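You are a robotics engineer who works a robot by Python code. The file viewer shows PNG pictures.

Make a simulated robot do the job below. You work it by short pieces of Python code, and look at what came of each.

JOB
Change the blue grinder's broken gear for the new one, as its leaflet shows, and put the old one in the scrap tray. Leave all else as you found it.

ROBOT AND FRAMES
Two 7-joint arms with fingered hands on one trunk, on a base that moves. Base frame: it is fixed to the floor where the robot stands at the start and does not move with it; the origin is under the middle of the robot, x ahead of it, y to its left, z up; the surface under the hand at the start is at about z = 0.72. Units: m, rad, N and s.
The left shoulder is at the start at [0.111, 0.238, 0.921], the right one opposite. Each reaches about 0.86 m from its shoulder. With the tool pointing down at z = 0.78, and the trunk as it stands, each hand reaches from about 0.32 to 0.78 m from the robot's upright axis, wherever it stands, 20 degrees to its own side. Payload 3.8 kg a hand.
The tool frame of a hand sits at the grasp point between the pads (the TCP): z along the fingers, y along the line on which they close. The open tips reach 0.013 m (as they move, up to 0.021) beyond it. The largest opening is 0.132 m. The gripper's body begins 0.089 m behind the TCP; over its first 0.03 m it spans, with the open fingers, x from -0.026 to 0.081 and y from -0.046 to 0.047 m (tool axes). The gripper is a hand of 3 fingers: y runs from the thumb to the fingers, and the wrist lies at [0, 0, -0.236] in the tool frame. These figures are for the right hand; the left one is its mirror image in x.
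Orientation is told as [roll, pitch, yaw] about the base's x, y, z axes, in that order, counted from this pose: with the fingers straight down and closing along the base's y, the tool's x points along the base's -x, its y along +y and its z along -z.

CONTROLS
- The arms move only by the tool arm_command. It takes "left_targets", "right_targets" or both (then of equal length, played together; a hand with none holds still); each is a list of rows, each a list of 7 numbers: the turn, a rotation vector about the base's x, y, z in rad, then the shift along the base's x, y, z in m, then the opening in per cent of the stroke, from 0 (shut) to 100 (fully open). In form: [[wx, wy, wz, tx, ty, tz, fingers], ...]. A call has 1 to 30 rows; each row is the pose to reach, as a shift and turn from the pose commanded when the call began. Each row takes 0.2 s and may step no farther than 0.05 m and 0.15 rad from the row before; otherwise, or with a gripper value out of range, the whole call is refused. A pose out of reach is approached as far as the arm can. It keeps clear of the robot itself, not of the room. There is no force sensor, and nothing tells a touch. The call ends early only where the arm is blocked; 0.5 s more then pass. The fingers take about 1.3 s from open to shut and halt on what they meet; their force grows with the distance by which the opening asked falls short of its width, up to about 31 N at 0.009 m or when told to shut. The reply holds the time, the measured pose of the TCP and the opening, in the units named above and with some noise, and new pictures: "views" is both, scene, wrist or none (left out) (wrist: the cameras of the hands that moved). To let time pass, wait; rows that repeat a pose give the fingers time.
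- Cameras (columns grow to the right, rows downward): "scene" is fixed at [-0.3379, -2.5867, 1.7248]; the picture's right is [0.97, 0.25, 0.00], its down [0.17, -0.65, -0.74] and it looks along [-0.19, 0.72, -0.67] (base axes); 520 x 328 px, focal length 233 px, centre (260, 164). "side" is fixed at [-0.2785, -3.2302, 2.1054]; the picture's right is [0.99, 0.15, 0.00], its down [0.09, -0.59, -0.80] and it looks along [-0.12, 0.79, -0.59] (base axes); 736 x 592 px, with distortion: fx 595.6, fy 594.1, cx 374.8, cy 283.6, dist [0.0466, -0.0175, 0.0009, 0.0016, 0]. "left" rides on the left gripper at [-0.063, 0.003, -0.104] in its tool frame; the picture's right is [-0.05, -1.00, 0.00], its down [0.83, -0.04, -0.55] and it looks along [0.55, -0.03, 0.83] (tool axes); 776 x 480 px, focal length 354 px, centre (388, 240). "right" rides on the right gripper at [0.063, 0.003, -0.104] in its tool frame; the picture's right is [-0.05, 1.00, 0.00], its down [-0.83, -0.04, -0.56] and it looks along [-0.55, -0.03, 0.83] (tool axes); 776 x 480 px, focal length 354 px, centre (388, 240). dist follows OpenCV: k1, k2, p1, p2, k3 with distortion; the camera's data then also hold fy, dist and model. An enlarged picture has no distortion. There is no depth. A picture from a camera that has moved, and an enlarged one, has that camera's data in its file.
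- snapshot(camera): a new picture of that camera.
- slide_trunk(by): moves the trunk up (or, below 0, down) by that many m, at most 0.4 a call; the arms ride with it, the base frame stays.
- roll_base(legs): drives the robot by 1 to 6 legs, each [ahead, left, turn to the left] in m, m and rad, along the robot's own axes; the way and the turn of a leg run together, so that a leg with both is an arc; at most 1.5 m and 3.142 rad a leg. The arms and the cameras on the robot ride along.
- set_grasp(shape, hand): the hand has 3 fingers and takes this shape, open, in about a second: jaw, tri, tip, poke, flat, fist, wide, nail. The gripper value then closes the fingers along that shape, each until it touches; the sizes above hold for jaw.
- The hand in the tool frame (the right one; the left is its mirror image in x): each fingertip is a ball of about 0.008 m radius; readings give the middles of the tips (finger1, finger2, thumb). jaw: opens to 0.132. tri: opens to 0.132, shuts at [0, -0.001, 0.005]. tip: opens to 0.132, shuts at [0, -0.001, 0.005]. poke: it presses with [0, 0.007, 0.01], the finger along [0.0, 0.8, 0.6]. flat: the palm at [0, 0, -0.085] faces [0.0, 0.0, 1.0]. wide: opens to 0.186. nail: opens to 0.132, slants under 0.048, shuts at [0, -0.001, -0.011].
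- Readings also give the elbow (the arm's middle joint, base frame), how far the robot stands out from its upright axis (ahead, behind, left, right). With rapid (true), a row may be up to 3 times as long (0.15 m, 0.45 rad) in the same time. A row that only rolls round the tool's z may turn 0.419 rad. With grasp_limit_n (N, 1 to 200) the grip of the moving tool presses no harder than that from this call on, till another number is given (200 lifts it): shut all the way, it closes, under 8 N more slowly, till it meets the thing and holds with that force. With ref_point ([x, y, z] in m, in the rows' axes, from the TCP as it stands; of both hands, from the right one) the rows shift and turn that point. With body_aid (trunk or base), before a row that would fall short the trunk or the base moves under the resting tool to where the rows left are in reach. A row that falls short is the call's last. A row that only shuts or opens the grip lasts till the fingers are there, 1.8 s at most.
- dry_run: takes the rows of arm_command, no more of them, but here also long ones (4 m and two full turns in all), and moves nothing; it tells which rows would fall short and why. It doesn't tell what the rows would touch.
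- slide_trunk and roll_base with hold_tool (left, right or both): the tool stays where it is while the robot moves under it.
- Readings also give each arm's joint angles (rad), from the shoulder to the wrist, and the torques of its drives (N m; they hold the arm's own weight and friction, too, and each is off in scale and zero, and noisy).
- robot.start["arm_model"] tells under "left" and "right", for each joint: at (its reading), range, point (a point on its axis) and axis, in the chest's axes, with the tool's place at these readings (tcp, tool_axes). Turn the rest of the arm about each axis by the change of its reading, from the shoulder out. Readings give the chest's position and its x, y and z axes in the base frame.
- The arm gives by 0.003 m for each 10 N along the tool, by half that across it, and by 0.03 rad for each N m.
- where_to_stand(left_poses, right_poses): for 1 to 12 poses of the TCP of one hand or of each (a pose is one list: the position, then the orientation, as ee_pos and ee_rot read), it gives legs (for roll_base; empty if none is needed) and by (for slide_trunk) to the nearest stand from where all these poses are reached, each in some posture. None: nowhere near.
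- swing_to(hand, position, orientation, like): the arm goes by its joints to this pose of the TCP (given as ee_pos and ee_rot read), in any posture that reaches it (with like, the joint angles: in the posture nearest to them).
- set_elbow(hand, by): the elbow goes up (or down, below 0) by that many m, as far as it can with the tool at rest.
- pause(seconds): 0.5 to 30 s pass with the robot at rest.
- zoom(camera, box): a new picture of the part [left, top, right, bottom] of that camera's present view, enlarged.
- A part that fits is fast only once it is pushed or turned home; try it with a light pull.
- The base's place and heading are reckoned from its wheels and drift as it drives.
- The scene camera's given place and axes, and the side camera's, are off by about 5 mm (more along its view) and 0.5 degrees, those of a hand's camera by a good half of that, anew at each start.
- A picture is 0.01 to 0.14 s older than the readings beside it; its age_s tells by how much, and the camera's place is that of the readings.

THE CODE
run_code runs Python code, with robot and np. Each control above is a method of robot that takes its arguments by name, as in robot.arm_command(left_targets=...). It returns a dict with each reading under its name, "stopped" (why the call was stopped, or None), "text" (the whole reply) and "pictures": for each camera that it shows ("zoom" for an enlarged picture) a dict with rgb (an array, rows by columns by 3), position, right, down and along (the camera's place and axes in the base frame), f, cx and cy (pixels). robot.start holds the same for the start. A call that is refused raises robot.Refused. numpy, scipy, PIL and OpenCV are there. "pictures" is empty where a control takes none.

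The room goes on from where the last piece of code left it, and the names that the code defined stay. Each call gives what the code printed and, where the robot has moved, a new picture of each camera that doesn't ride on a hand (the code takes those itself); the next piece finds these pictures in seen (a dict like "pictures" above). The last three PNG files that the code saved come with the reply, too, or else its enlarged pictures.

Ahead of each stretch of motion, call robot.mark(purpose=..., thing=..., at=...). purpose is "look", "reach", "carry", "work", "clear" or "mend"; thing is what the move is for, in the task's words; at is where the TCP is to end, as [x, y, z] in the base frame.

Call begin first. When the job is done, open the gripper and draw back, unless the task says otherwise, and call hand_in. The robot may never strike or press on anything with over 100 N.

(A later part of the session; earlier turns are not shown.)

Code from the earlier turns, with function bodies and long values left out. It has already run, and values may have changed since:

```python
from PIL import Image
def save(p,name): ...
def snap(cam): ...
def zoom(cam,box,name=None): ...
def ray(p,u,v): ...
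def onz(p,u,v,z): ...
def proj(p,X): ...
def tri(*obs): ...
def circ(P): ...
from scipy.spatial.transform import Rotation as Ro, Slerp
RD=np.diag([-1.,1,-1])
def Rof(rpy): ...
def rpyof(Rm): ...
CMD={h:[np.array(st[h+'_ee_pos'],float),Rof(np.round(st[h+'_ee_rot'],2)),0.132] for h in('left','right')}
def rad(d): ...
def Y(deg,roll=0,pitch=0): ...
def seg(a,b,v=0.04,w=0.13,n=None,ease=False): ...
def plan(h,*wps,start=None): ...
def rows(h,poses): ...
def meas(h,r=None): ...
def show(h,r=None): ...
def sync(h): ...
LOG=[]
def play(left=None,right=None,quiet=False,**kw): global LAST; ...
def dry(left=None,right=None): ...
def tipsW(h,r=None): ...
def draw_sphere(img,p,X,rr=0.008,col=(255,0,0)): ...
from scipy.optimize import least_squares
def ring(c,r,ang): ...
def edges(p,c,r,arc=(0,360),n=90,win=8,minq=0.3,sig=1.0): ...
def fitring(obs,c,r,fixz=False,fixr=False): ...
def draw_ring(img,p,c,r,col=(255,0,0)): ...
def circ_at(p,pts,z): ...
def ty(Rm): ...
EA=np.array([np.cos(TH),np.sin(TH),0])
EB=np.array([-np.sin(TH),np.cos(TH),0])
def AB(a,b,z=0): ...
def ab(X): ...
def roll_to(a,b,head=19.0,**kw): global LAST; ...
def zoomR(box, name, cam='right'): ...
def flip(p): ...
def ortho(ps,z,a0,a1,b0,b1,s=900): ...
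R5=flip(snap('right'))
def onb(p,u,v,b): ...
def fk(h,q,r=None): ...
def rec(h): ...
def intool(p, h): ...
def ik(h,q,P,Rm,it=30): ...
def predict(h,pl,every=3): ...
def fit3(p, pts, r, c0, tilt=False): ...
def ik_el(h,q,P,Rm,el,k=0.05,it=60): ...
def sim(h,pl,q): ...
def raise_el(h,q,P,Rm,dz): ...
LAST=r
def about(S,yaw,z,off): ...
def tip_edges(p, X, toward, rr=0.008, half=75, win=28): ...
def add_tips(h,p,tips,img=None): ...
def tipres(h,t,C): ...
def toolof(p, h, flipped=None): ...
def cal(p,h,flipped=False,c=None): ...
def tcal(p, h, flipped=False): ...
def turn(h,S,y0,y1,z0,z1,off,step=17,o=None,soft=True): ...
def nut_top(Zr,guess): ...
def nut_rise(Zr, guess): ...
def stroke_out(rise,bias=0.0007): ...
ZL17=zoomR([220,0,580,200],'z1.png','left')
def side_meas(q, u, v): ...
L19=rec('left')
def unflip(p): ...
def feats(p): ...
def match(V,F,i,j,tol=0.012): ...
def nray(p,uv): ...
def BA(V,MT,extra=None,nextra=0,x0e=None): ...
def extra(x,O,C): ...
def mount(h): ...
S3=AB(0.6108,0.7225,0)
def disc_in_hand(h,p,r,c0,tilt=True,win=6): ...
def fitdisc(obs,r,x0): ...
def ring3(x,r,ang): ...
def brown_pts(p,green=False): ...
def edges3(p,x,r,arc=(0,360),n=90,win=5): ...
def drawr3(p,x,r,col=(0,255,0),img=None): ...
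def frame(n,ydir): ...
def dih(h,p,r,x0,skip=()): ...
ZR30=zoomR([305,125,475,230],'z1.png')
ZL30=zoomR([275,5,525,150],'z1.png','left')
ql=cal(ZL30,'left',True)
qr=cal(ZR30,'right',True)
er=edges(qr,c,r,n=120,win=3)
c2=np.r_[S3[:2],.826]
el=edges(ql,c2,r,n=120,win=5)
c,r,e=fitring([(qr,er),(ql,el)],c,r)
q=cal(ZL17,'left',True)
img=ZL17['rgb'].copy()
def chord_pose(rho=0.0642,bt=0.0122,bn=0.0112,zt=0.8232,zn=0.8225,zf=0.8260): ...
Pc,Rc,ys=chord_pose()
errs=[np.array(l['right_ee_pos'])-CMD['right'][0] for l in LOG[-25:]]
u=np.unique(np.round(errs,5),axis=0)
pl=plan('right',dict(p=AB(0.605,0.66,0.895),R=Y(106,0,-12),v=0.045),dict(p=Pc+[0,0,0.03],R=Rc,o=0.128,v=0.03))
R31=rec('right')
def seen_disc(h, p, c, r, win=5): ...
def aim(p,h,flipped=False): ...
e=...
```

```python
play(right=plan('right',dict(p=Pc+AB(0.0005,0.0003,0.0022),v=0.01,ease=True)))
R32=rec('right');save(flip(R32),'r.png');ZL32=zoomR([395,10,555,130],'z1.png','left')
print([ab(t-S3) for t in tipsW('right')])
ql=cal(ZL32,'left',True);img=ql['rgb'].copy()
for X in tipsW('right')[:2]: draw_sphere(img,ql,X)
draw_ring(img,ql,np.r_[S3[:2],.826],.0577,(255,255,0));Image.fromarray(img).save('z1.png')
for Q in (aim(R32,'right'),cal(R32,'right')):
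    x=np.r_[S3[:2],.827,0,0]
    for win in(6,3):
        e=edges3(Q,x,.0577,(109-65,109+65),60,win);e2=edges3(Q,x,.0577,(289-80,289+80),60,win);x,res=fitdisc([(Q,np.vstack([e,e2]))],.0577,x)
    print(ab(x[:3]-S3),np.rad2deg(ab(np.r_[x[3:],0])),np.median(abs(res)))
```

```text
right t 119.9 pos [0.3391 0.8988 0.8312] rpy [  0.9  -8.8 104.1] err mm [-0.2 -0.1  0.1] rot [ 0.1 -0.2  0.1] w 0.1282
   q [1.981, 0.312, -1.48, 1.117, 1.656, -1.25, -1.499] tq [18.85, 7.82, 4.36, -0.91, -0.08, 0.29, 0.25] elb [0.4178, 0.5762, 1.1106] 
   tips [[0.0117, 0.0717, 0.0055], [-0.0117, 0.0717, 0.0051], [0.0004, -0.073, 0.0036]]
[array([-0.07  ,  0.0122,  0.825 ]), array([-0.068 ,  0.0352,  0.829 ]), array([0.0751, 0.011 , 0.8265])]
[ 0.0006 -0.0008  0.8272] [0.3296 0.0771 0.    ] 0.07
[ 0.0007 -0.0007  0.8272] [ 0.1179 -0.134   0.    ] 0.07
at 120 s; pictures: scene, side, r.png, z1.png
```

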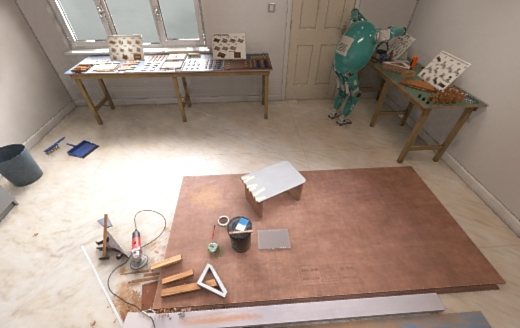

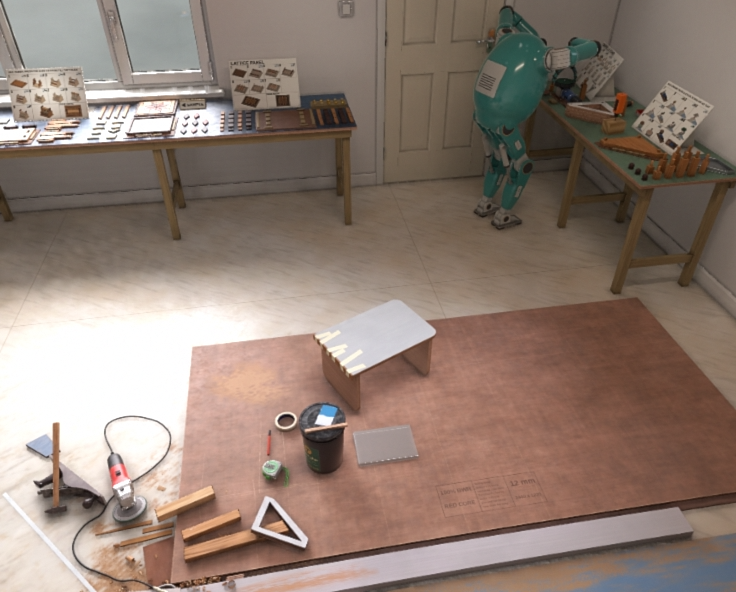

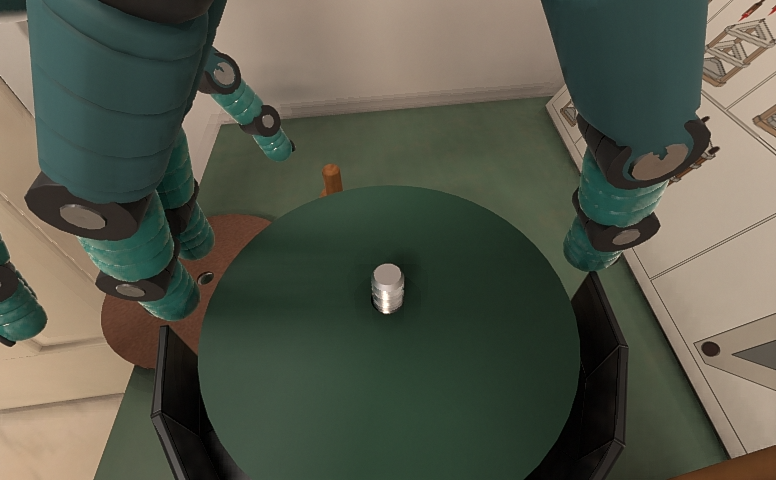

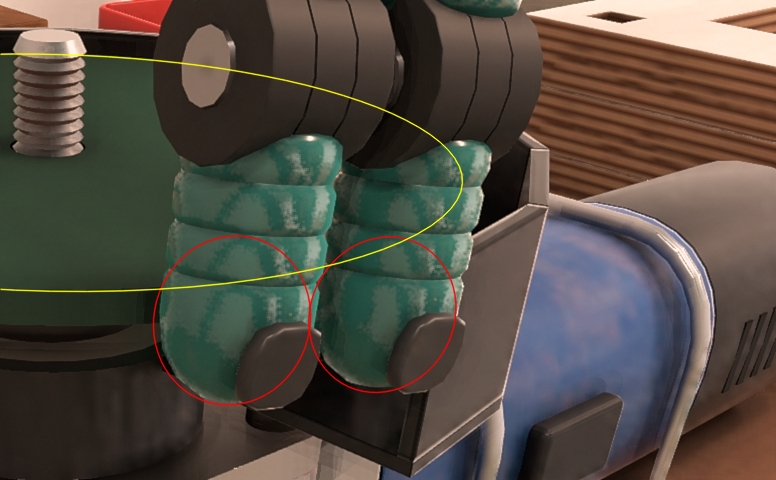

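```python
def gih(x0=None):
    p=snap('right');Q=aim(p,'right');x=np.array(x0,float)
    for win in(7,3):
        e=edges3(Q,x,.0577,(109-60,109+60),50,win);e2=edges3(Q,x,.0577,(289-80,289+80),60,win);x,res=fitdisc([(Q,np.vstack([e,e2]))],.0577,x)
    print('  disc',(ab(x[:3]-S3)*1e3).round(1),'rel',(ab(x[:3]-CMD['right'][0])*1e3).round(1),'tilt a,b',np.rad2deg(ab(np.r_[x[3:],0]))[:2].round(1),np.median(abs(res)));return x,p
play(right=plan('right',dict(d=[0,0,-0.001],n=1),dict(o=0.09,n=1)),grasp_limit_n=5)
x,p=gih(x);print([ab(t-S3) for t in tipsW('right')])
robot.mark(purpose='carry',thing='green disc',at=list(AB(0.712,0.389,0.805)))
play(right=plan('right',dict(d=[0,0,0.011],n=4,ease=True)))
x[2]+=.011;x,p=gih(x);save(flip(p),'r.png');ZL33=zoomR([255,0,555,170],'z1.png','left')
```

```text
right t 121.6 pos [0.339  0.8996 0.8307] rpy [  0.9  -8.8 104.1] err mm [-0.3  0.7  0.6] rot [ 0.1 -0.2  0.1] w 0.1034
   q [1.979, 0.311, -1.48, 1.117, 1.655, -1.248, -1.496] tq [19.21, 9.24, 4.05, -1.22, -0.71, 0.04, 0.28] elb [0.4161, 0.5789, 1.1114] 
   tips [[0.0124, 0.0613, 0.0048], [-0.0123, 0.0545, 0.0048], [-0.0004, -0.0627, 0.0057]]
  disc [  2.5  -1.8 827.6] rel [ -0.2 -18.7  -2.5] tilt a,b [ 1.1 -0.4] 0.1
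[array([-0.0595,  0.0113,  0.825 ]), array([-0.0507,  0.0351,  0.8286]), array([0.0651, 0.0138, 0.8242])]
right t 122.6 pos [0.3376 0.8972 0.8387] rpy [  0.9  -8.8 104.1] err mm [-1.7 -1.7 -2.4] rot [ 0.1 -0.2  0.1] w 0.1026
   q [1.991, 0.318, -1.47, 1.124, 1.66, -1.264, -1.494] tq [19.64, 10.68, 4.85, -1.56, -0.58, -0.25, 0.2] elb [0.4159, 0.575, 1.1166] 
   tips [[0.0124, 0.0613, 0.0048], [-0.0123, 0.0545, 0.0048], [-0.0004, -0.0627, 0.0057]]
  disc [  2.6  -2.1 837.3] rel [ -0.  -19.   -3.7] tilt a,b [ 1.2 -4.1] 0.07
at 123 s; pictures: scene, side, r.png, z1.png
```

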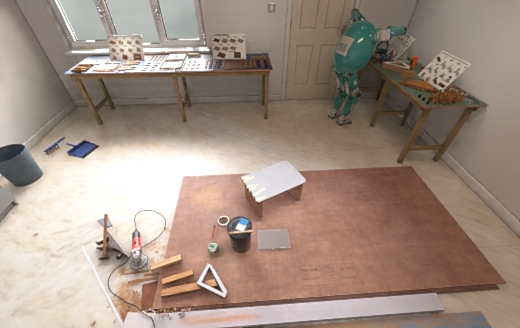

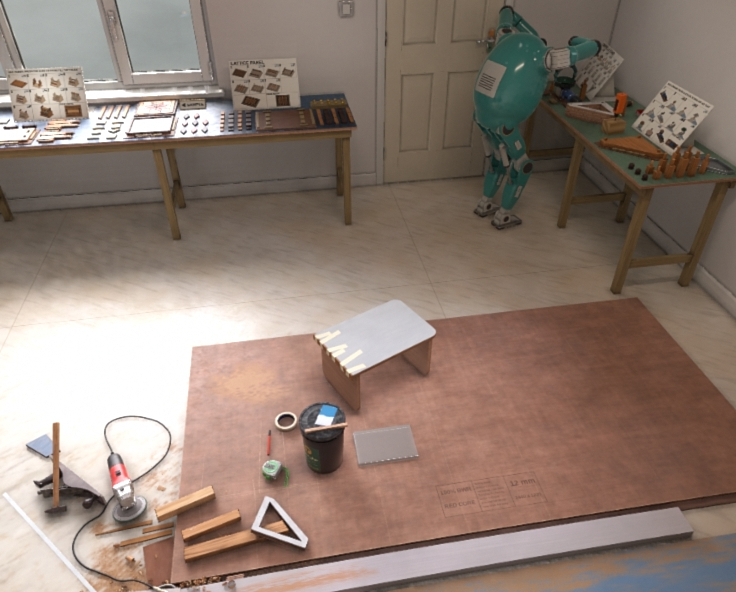

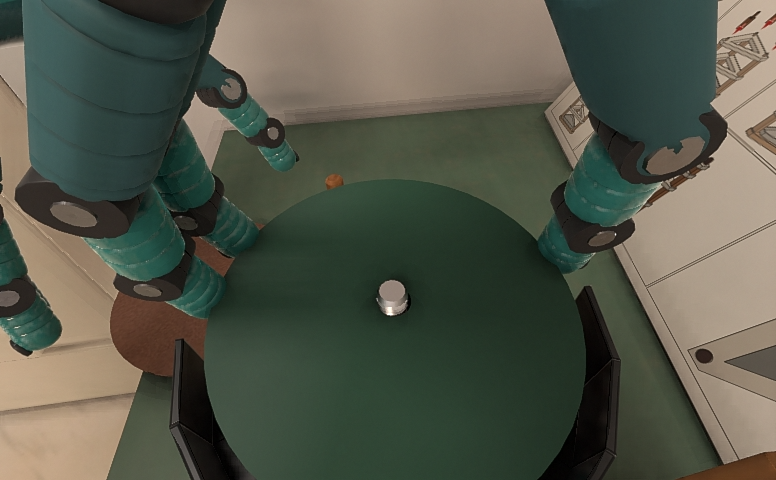

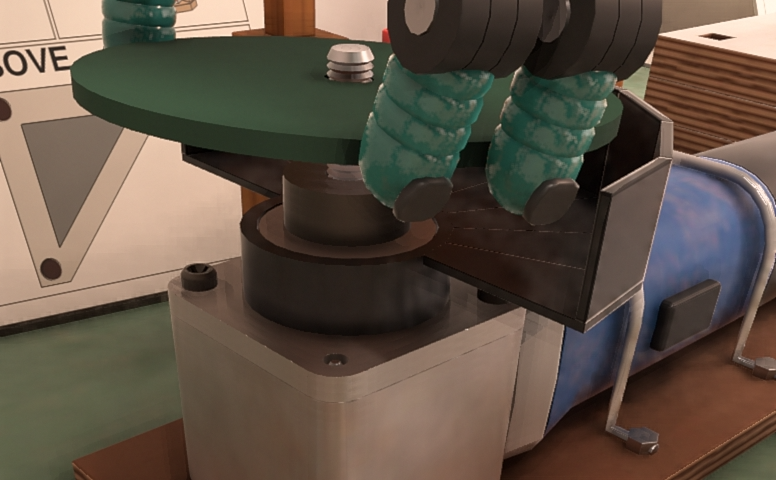

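```python
Zh=zoomR([353,268,433,328],'z1.png');Zl=zoomR([360,10,420,55],'z2.png','left')
for Q in (aim(Zh,'right',True),cal(Zh,'right',True)):
    print('spindle top',(ab(onz(Q,*np.array([384,183]),.840)-S3)*1e3).round(1))
print(ab(toolof(Zh,'right',True)[0]-CMD['right'][0])*1e3)
```

```text
spindle top [  2.3   0.2 840. ]
spindle top [  1.5   1.2 840. ]
[-0.6651  2.6383 -2.4765]
at 123 s; pictures: z1.png, z2.png
```

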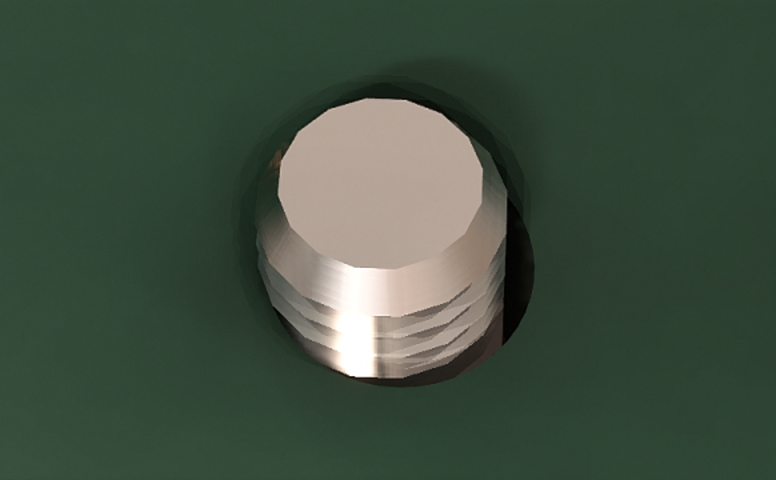

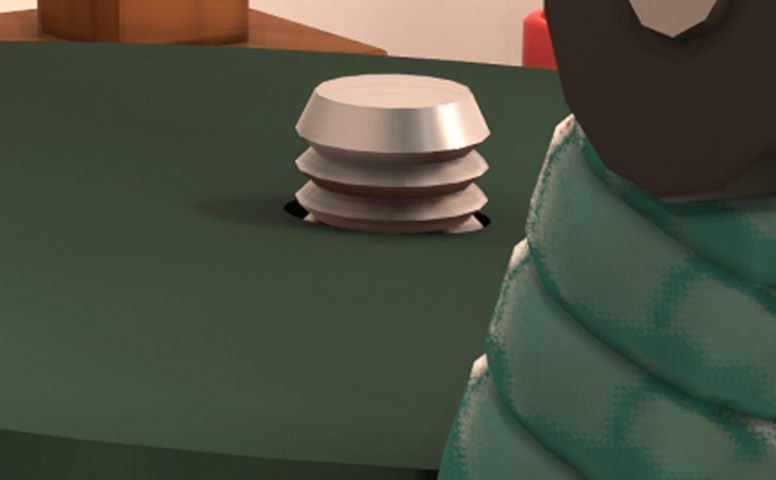

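```python
def rot_about(h,c,rv,d=(0,0,0)):
    D=Ro.from_rotvec(rv).as_matrix();return c+D@(CMD[h][0]-c)+np.array(d),D@CMD[h][1]
P1,R1_=rot_about('right',x[:3],-rad(3)*EA+rad(-0.8)*EB,AB(-0.0009,0.0009,0.003))
print(ab((R1_@CMD['right'][1].T)@np.r_[x[3:],1]))
play(right=plan('right',dict(p=P1,R=R1_,n=2),dict(d=[0,0,0.016],n=4)))
x=np.r_[x[:3]+[0,0,.019],0,0];x,p=gih(x);save(flip(p),'r.png');ZL34=zoomR([255,0,555,170],'z1.png','left')
```

```text
[ 0.0064 -0.0191  1.0026]
right t 124.3 pos [0.3361 0.8987 0.8587] rpy [  0.   -5.8 104.1] err mm [-2.  -0.9 -0.4] rot [ 0.1  0.  -0. ] w 0.0974
   q [2.035, 0.281, -1.461, 1.063, 1.682, -1.346, -1.504] tq [19.09, 10.37, 3.82, -1.94, -0.94, -0.2, 0.14] elb [0.4053, 0.5853, 1.1289] 
   tips [[0.0117, 0.0575, 0.0064], [-0.0123, 0.0513, 0.0056], [0.0001, -0.0565, 0.0047]]
  disc [  3.2  -1.3 858.1] rel [  1.5 -19.3  -0.9] tilt a,b [0.3 2.6] 0.265
at 124 s; pictures: scene, side, r.png, z1.png
```

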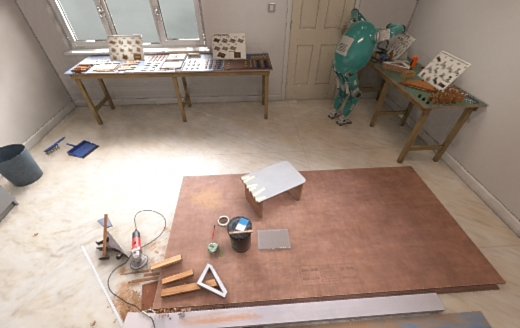

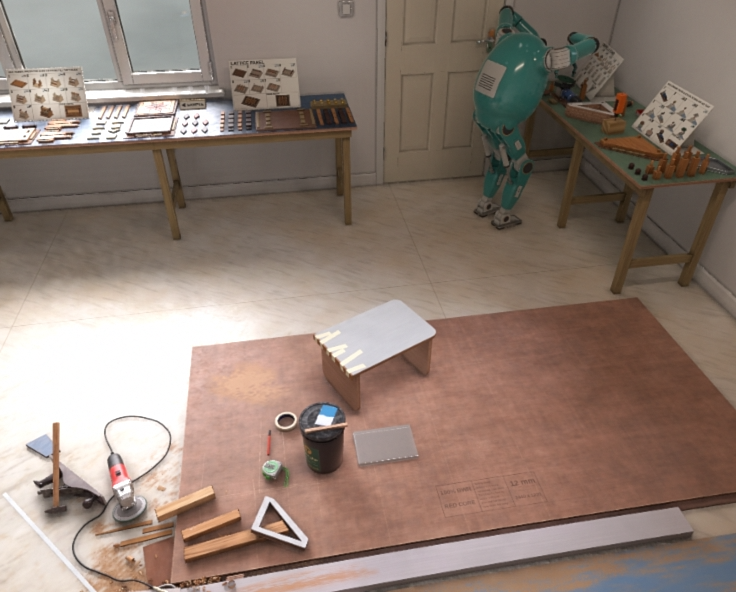

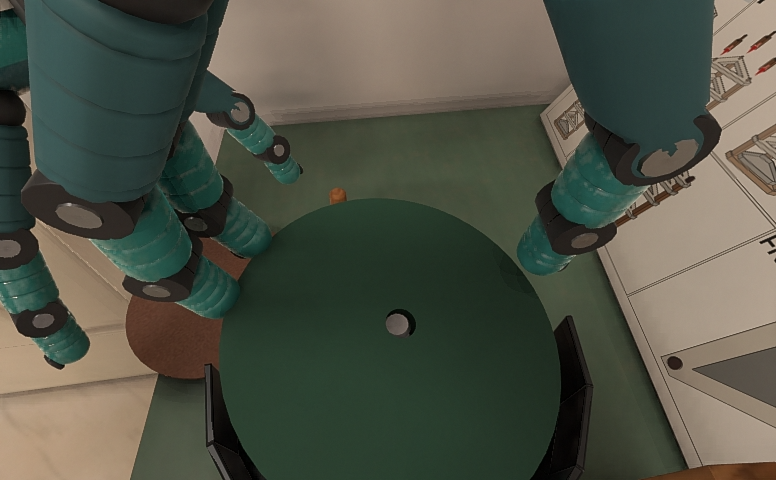

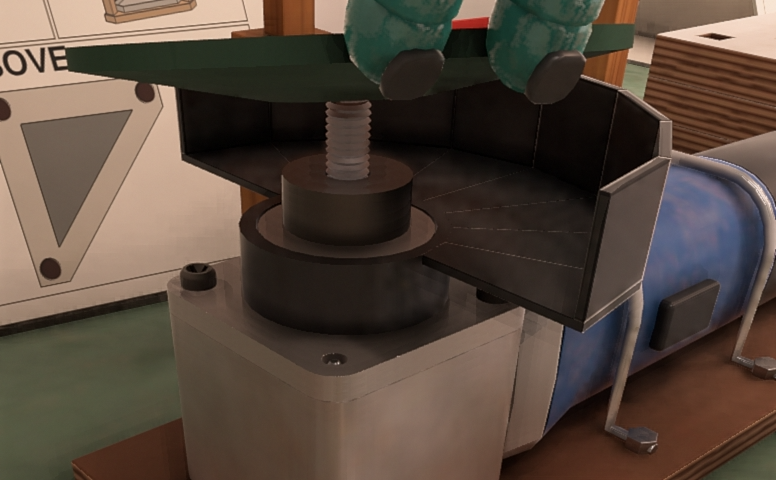

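```python
R34=flip(rec('right'));L34=flip(snap('left'));ZL34b=zoomR([265,0,515,100],'z1.png','left');Zh34=zoomR([353,288,443,358],'z2.png');save(L34,'l.png')
qr=cal(R34,'right',True)
x,e=fitdisc([(qr,[(385,198),(300,218),(245,270),(219,360),(240,460),(470,220),(530,285),(561,380),(548,460)])],.0577,np.r_[S3[:2],.843,0,0]);print(ab(x[:3]-S3),np.rad2deg(ab(np.r_[x[3:],0])),e)
for win in (4,2):
    e=edges3(qr,x,.0577,(0,360),120,win);x,res=fitdisc([(qr,e)],.0577,x)
print(ab(x[:3]-S3),np.rad2deg(ab(np.r_[x[3:],0])),np.median(abs(res)))
n_=np.r_[x[3:],1];n_/=np.linalg.norm(n_)
for t in tipsW('right'):
    d=t-x[:3];h=d@n_;print(ab(t-S3),'r',np.linalg.norm(d-h*n_).round(4),'h',h.round(4))
Image.fromarray(drawr3(cal(ZL34b,'left',True),x,.0577)).save('z1.png');XG=x
```

```text
[ 0.003  -0.007   0.8405] [ 12.5632 -14.6791   0.    ] [-1.63 -0.11  0.64  0.03 -0.07  0.16 -1.2  -0.05  0.07]
[ 0.0022 -0.0013  0.8408] [10.3795 -5.2119  0.    ] 0.07
[-0.0587  0.0118  0.8511] r 0.0631 h -0.0018
[-0.0504  0.0349  0.8544] r 0.0654 h 0.0008
[0.0559 0.0134 0.854 ] r 0.0531 h 0.0212
at 124 s; pictures: z2.png, l.png, z1.png
```

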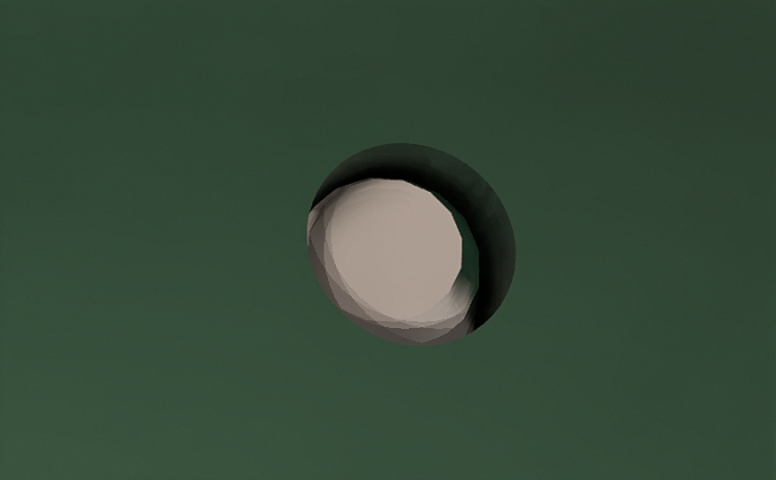

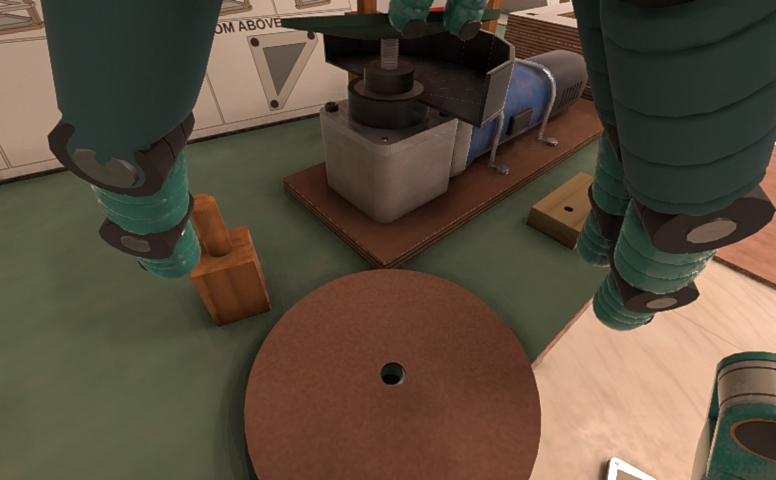

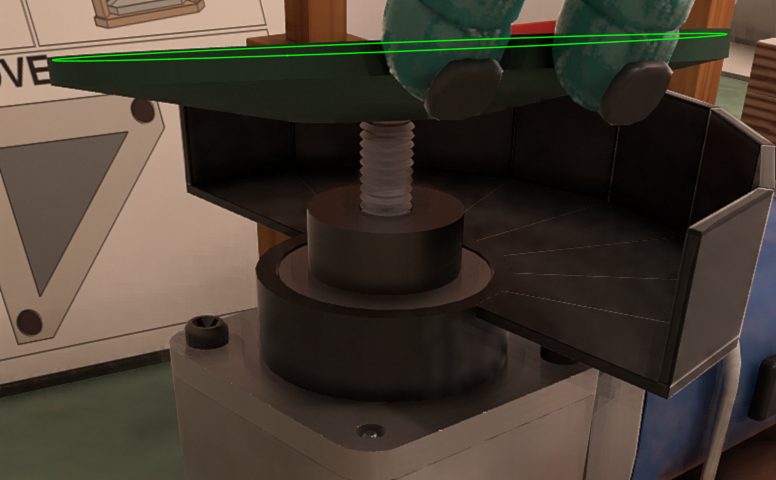

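```python
robot.mark(purpose='mend',thing='green disc (slipped from the thumb)',at=list(Pc))
play(right=plan('right',dict(o=0.130,n=2)))
R35=flip(rec('right'));save(R35,'r.png');ZL35=zoomR([255,0,555,170],'z1.png','left')
```

```text
right t 126.0 pos [0.338  0.8984 0.8582] rpy [ -0.1  -5.7 104.2] err mm [-0.1 -1.2 -0.9] rot [-0.1 -0.1  0.1] w 0.1298
   q [2.035, 0.283, -1.461, 1.063, 1.681, -1.346, -1.51] tq [18.41, 7.91, 4.64, -1.2, 0.03, 0.17, 0.13] elb [0.4052, 0.5863, 1.1265] 
   tips [[0.0117, 0.0735, 0.0056], [-0.012, 0.0731, 0.005], [-0.0001, -0.0745, 0.0044]]
at 126 s; pictures: scene, side, r.png, z1.png
```

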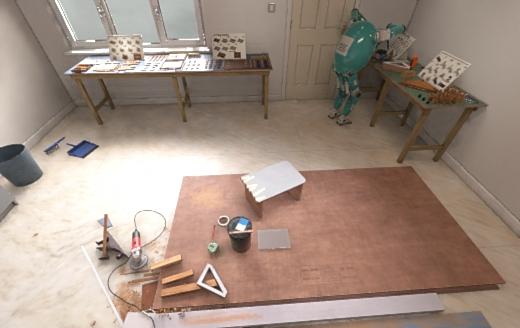

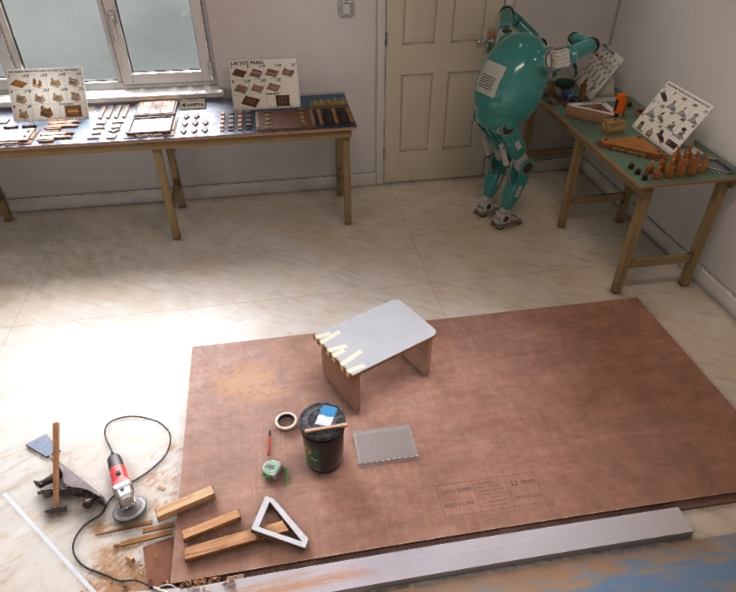

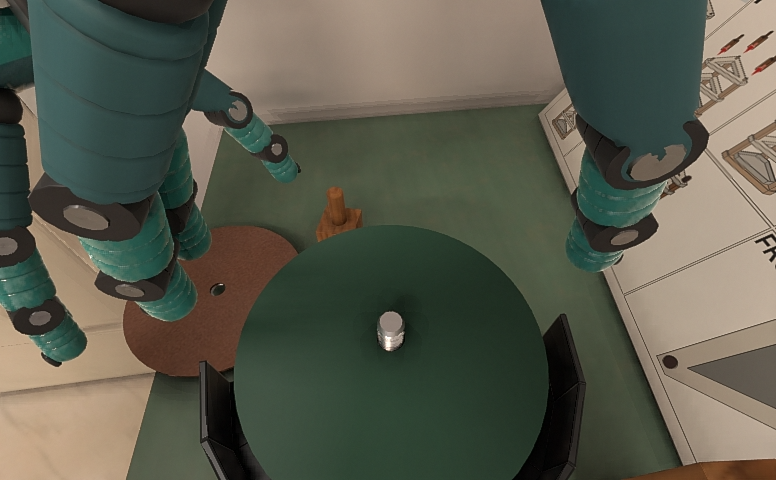

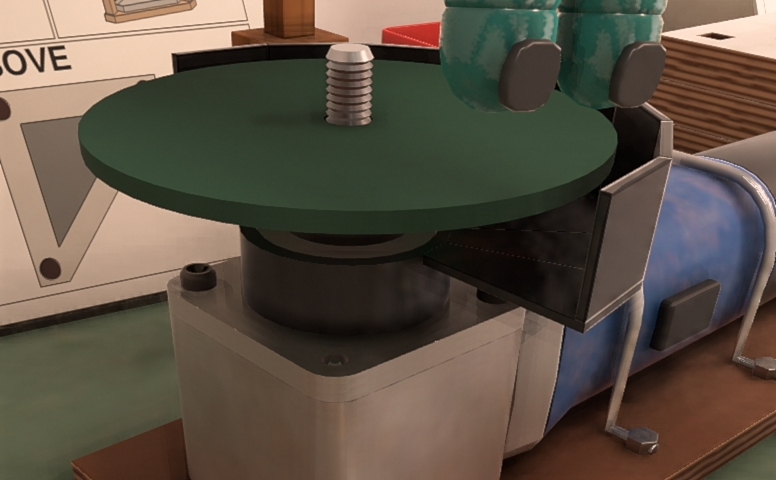

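```python
def pens(h,x,r):
    # fingertips against the disc, both in the hand's own frame
    P,Rm=CMD[h][0],CMD[h][1];n_=np.r_[x[3:],1];n_/=np.linalg.norm(n_);out=[]
    for T in LAST[h+'_fingertips']:
        d=P+Rm@np.array(T)-x[:3];hh=d@n_;out.append((round((r+.008-np.linalg.norm(d-hh*n_))*1e3,1),round(hh*1e3,1)))
    print('  (press-in, height over top) mm',out)
play(right=plan('right',dict(p=Pc+AB(-0.0022,-0.0004,-0.0004),R=Rc,v=0.012,ease=True),dict(o=0.09,n=1)),grasp_limit_n=5)
x,p=gih(np.r_[S3[:2],.827,0,0]);pens('right',x,.0577);save(flip(p),'r.png');Zh=zoomR([348,262,428,322],'z1.png');zoomR([255,0,555,170],'z2.png','left')
```

```text
right t 128.3 pos [0.3367 0.8965 0.8289] rpy [  1.1  -8.8 104.1] err mm [-0.3 -0.9  0.4] rot [0.1 0.1 0.1] w 0.108
   q [1.984, 0.316, -1.489, 1.131, 1.66, -1.241, -1.487] tq [18.2, 7.51, 4.56, -0.63, -0.06, 0.24, 0.25] elb [0.4204, 0.5754, 1.1119] 
   tips [[0.0125, 0.0613, 0.0064], [-0.0127, 0.0568, 0.0063], [-0.0009, -0.0647, 0.0048]]
  disc [  0.5  -1.4 827.8] rel [  0.5 -17.7  -0.6] tilt a,b [ 0.1 -0.1] 0.06
  (press-in, height over top) mm [(np.float64(1.9), np.float64(-6.6)), (np.float64(-0.9), np.float64(-2.8)), (np.float64(0.2), np.float64(-5.1))]
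at 128 s; pictures: scene, side, r.png, z1.png, z2.png
```

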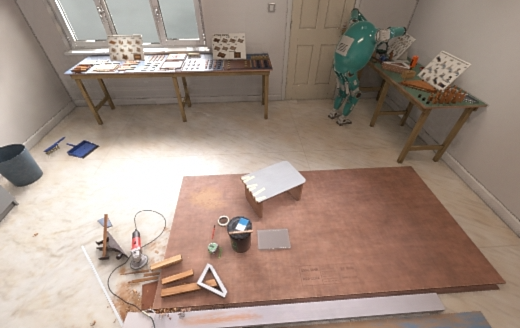

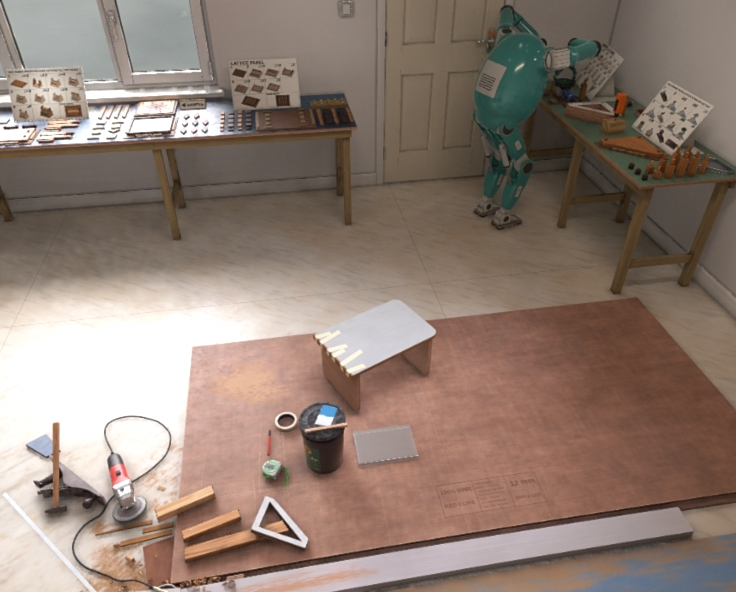

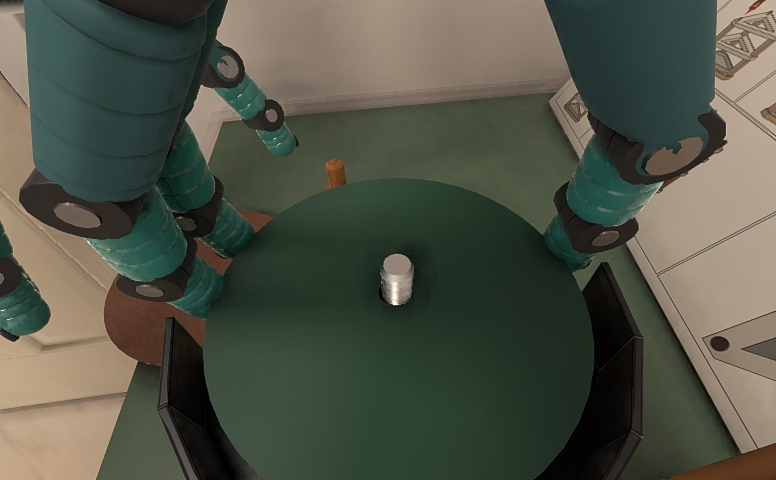

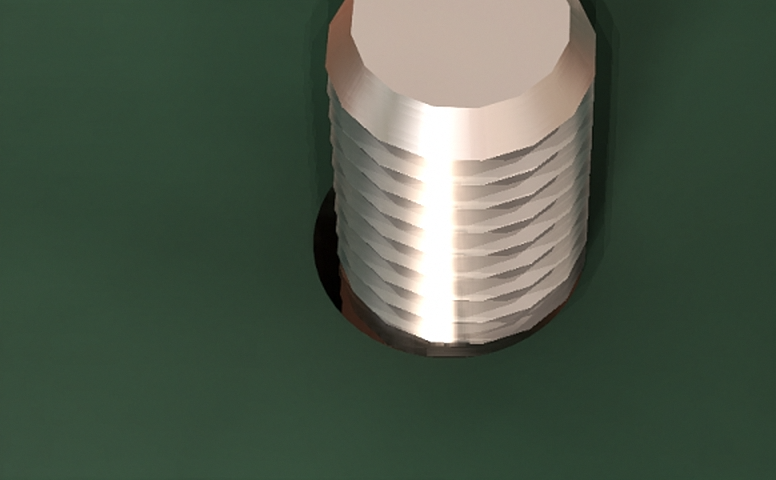

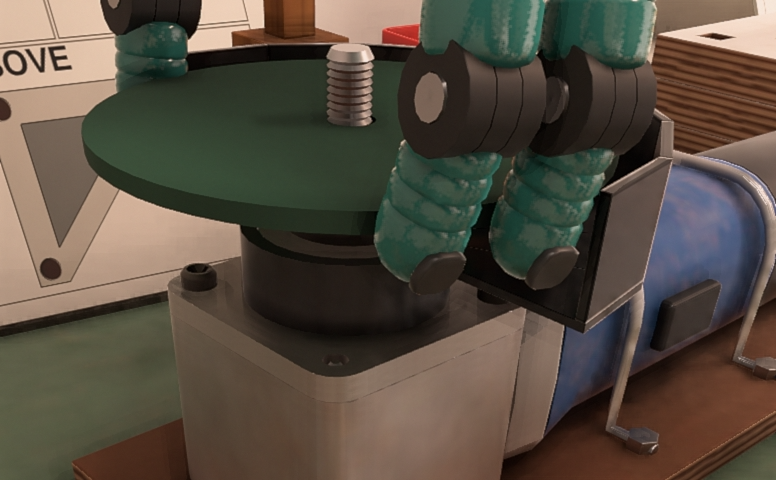

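```python
robot.mark(purpose='carry',thing='green disc',at=list(AB(0.712,0.389,0.805)))
play(right=plan('right',dict(d=AB(0.0008,0.0007,0.008),n=4,ease=True)))
x[2]+=.008;x,p=gih(x);pens('right',x,.0577);Zh=zoomR([353,262,443,330],'z1.png');zoomR([255,0,555,170],'z2.png','left')
```

```text
right t 129.6 pos [0.3388 0.8975 0.836 ] rpy [  1.1  -8.8 104.1] err mm [ 1.3 -0.8 -0.5] rot [0.1 0.1 0.1] w 0.1044
   q [1.993, 0.321, -1.478, 1.131, 1.665, -1.255, -1.489] tq [19.49, 7.16, 5.88, -0.97, 0.02, 0.05, 0.17] elb [0.4184, 0.5772, 1.115] 
   tips [[0.0122, 0.0606, 0.0052], [-0.012, 0.0563, 0.0058], [-0.0002, -0.0634, 0.0046]]
  disc [  1.3  -1.  835.3] rel [  0.5 -18.   -1.2] tilt a,b [ 0.1 -2.7] 0.06
  (press-in, height over top) mm [(np.float64(2.7), np.float64(-5.4)), (np.float64(-0.2), np.float64(-3.5)), (np.float64(1.7), np.float64(-5.1))]
at 130 s; pictures: scene, side, z1.png, z2.png
```

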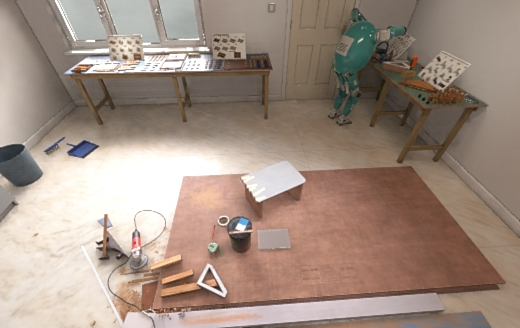

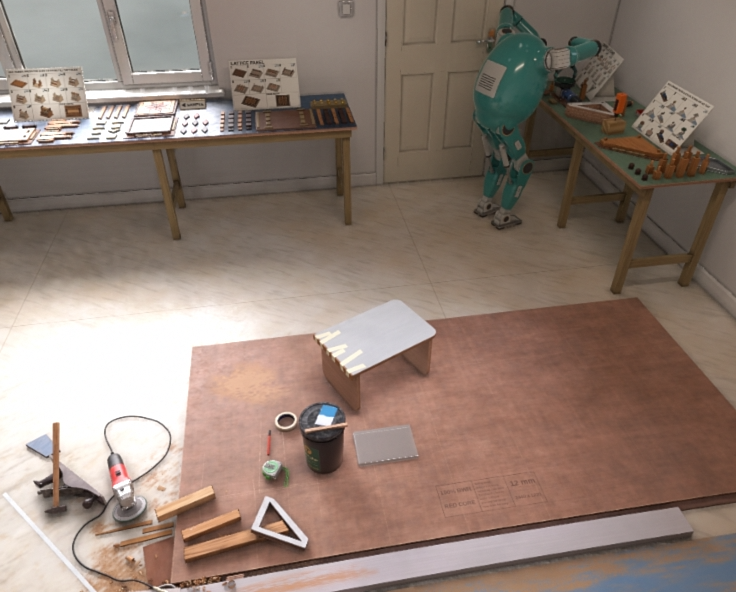

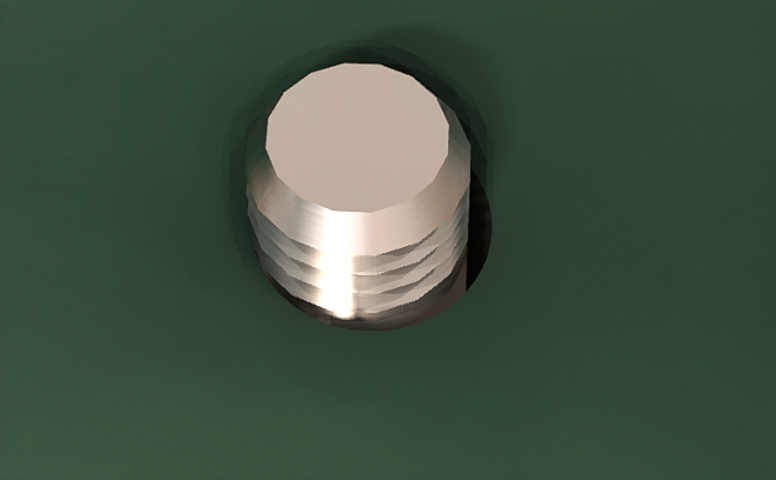

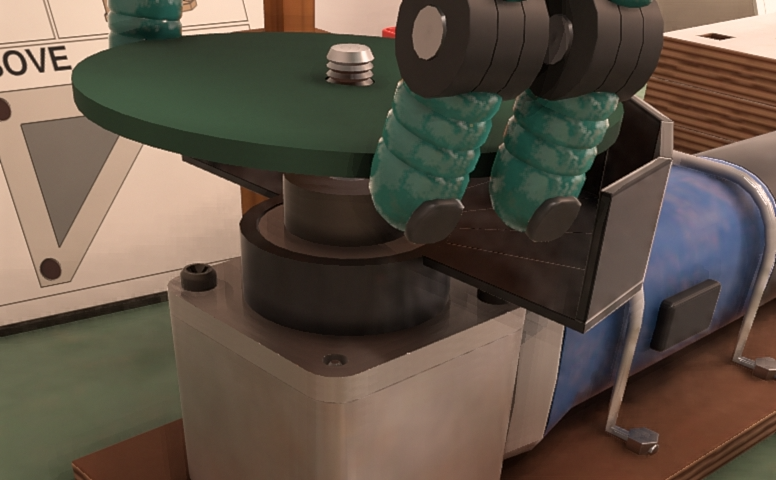

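```python
P1,R1_=rot_about('right',x[:3],-rad(2.5)*EA,AB(-0.0005,0.0004,0.007))
play(right=plan('right',dict(p=P1,R=R1_,n=4,ease=True)),grasp_limit_n=8)
x=np.r_[x[:3]+[0,0,.007],0,0];x,p=gih(x);pens('right',x,.0577);Zh=zoomR([353,262,443,330],'z1.png');zoomR([255,0,555,170],'z2.png','left')
```

```text
right t 130.8 pos [0.3375 0.8984 0.8415] rpy [  0.9  -6.2 104.1] err mm [ 0.6 -0.1 -1.2] rot [0.  0.  0.1] w 0.101
   q [2.014, 0.283, -1.477, 1.066, 1.686, -1.311, -1.513] tq [19.72, 7.7, 4.69, -1.04, -0.05, 0.19, 0.16] elb [0.4101, 0.5843, 1.1172] 
   tips [[0.0122, 0.0602, 0.0045], [-0.0117, 0.0548, 0.0045], [-0.0006, -0.0637, 0.0041]]
  disc [  1.   -1.1 842.5] rel [  0.7 -18.5  -0.2] tilt a,b [-0.  -1.3] 0.06
  (press-in, height over top) mm [(np.float64(2.8), np.float64(-5.0)), (np.float64(1.0), np.float64(-3.0)), (np.float64(1.4), np.float64(-5.0))]
at 131 s; pictures: scene, side, z1.png, z2.png
```

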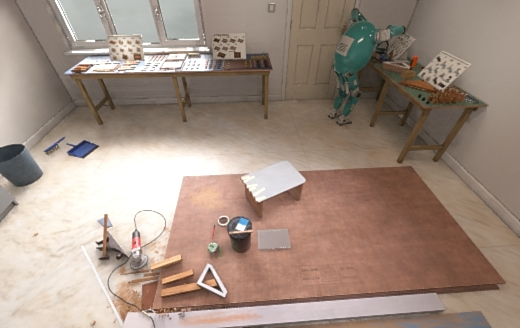

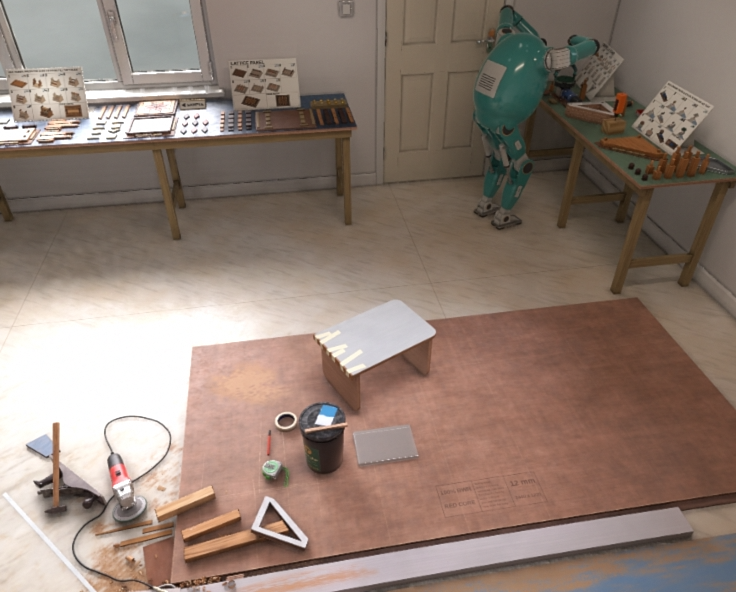

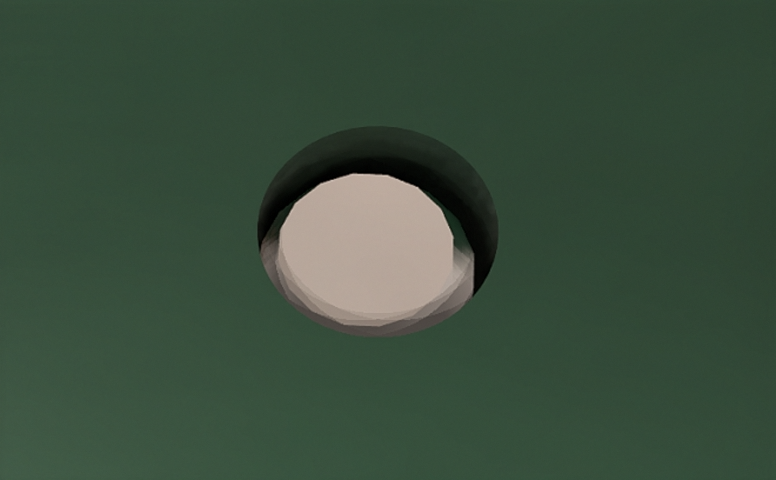

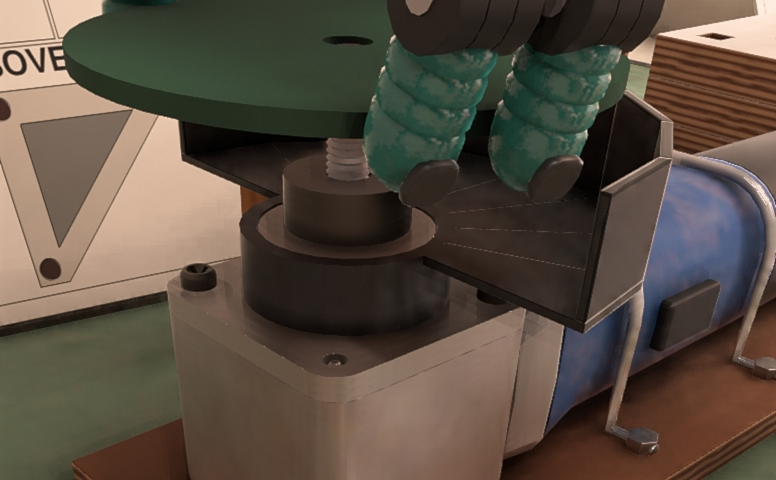

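```python
play(right=plan('right',dict(d=AB(-0.0003,0.0003,0.016),n=4,ease=True)))
x=np.r_[x[:3]+[0,0,.016],x[3:]];x,p=gih(x);pens('right',x,.0577);save(flip(p),'r.png');zoomR([255,0,555,170],'z2.png','left')
q5=cal(R5,'right',True);q19=cal(L19,'left')
print('hole',[ab(tri((q5,454,392),(q19,497,467))[0])],ab(onz(q5,454,392,.7945)),'corner',ab(onz(q5,437,369,.7945)),ab(onz(q19,518,458,.7945)),'inner',ab(onz(q5,470,417,.7945)),'edge',ab(onz(q5,724,451,.7945)),ab(onz(q5,409,478,.7945)))
print('peg2',[ab(onz(q5,u,v,.72)) for u,v in[(495,364),(520,368)]])
```

```text
right t 132.1 pos [0.336 0.898 0.858] rpy [  0.9  -6.2 104.1] err mm [-0.5 -0.7 -0.7] rot [0.  0.  0.1] w 0.101
   q [2.035, 0.295, -1.457, 1.075, 1.695, -1.337, -1.51] tq [18.85, 7.9, 4.22, -0.83, 0.05, 0.08, 0.1] elb [0.4073, 0.5846, 1.1273] 
   tips [[0.0122, 0.0602, 0.0045], [-0.0117, 0.0548, 0.0045], [-0.0006, -0.0637, 0.0041]]
  disc [  0.6  -0.8 858.4] rel [  0.7 -18.5  -0.3] tilt a,b [-0.2 -1.5] 0.08
  (press-in, height over top) mm [(np.float64(2.8), np.float64(-4.8)), (np.float64(1.0), np.float64(-2.9)), (np.float64(1.4), np.float64(-5.2))]
hole [array([0.7166, 0.3901, 0.7898])] [0.7135 0.3902 0.7945] corner [0.733  0.4098 0.7945] [0.7325 0.4188 0.7945] inner [0.694  0.3732 0.7945] edge [0.7243 0.173  0.7945] [0.6327 0.4132 0.7945]
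peg2 [array([0.8104, 0.3463, 0.72  ]), array([0.8133, 0.3166, 0.72  ])]
at 132 s; pictures: scene, side, r.png, z2.png
```

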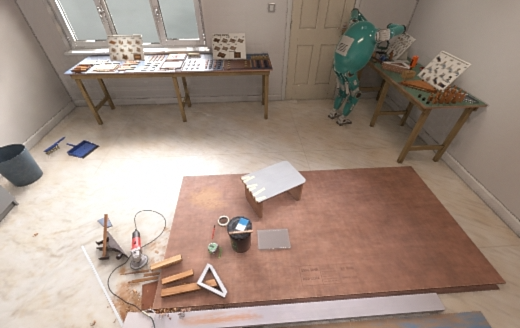

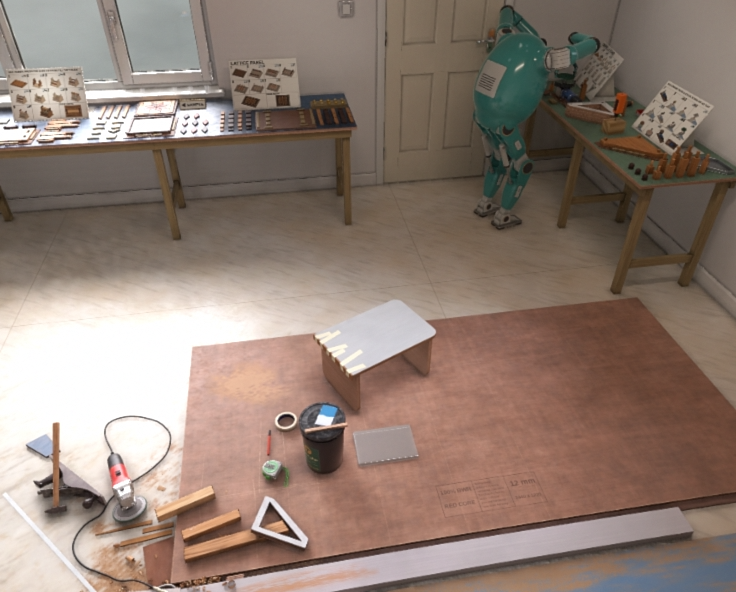

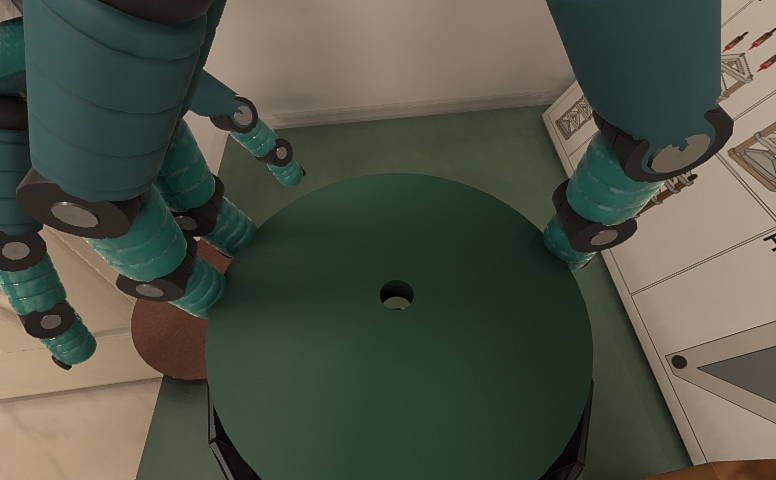

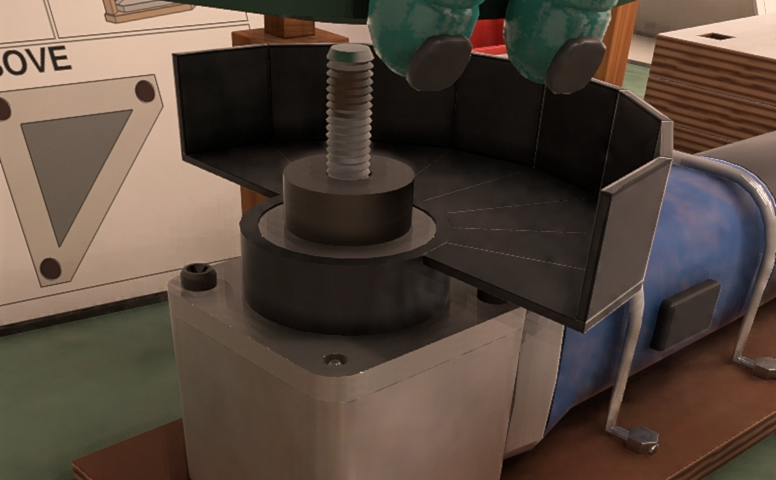

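```python
def holdpose(h,c_now,c_new,dyaw,Rnow=None,Pnow=None):
    D=Ro.from_rotvec([0,0,rad(dyaw)]).as_matrix();return np.array(c_new)+D@(CMD[h][0]-c_now),D@CMD[h][1]
cg=x[:3].copy();GRC=AB(0.713,0.390,0)
wp=[holdpose('right',cg,AB(0.608,0.68,0.878),-5),holdpose('right',cg,AB(0.63,0.53,0.875),-25),holdpose('right',cg,GRC+AB(-0.012,0.015,0.85),-50),holdpose('right',cg,GRC+[0,0,0.822],-53)]
pl=plan('right',dict(p=wp[0][0],R=wp[0][1],n=3),dict(p=wp[1][0],R=wp[1][1],v=0.035),dict(p=wp[2][0],R=wp[2][1],v=0.035),dict(p=wp[3][0],R=wp[3][1],n=3))
play(right=pl)
R36=rec('right');save(flip(R36),'r.png');ZS36=zoom('side',[570,75,640,131],'z1.png')
Q=aim(R36,'right');x=np.r_[GRC+[0,0,.822],0,0]
for win in(7,3):
    e=np.vstack([edges3(Q,x,.0577,(56-60,56+60),50,win),edges3(Q,x,.0577,(236-80,236+80),60,win)]);x,res=fitdisc([(Q,e)],.0577,x)
print(ab(x[:3]),np.rad2deg(x[3:]));pens('right',x,.0577)
```

```text
right t 135.8 pos [0.5584 0.6162 0.8213] rpy [ 0.9 -6.4 51. ] err mm [ 1.4 -0.4 -1. ] rot [ 0.2 -0.1 -0. ] w 0.1014
   q [1.85, 1.243, -1.592, 1.81, 1.569, -1.157, -0.803] tq [14.29, 7.19, 5.8, -1.3, -0.1, 0.18, 0.29] elb [0.5333, 0.3128, 1.1501] 
   tips [[0.0122, 0.0602, 0.0045], [-0.0117, 0.0548, 0.0045], [-0.0006, -0.0637, 0.0041]]
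[0.7131 0.3899 0.8218] [-1.1984 -1.514 ]
  (press-in, height over top) mm [(np.float64(2.7), np.float64(-4.7)), (np.float64(0.9), np.float64(-3.0)), (np.float64(1.5), np.float64(-5.1))]
at 136 s; pictures: scene, side, r.png, z1.png
```

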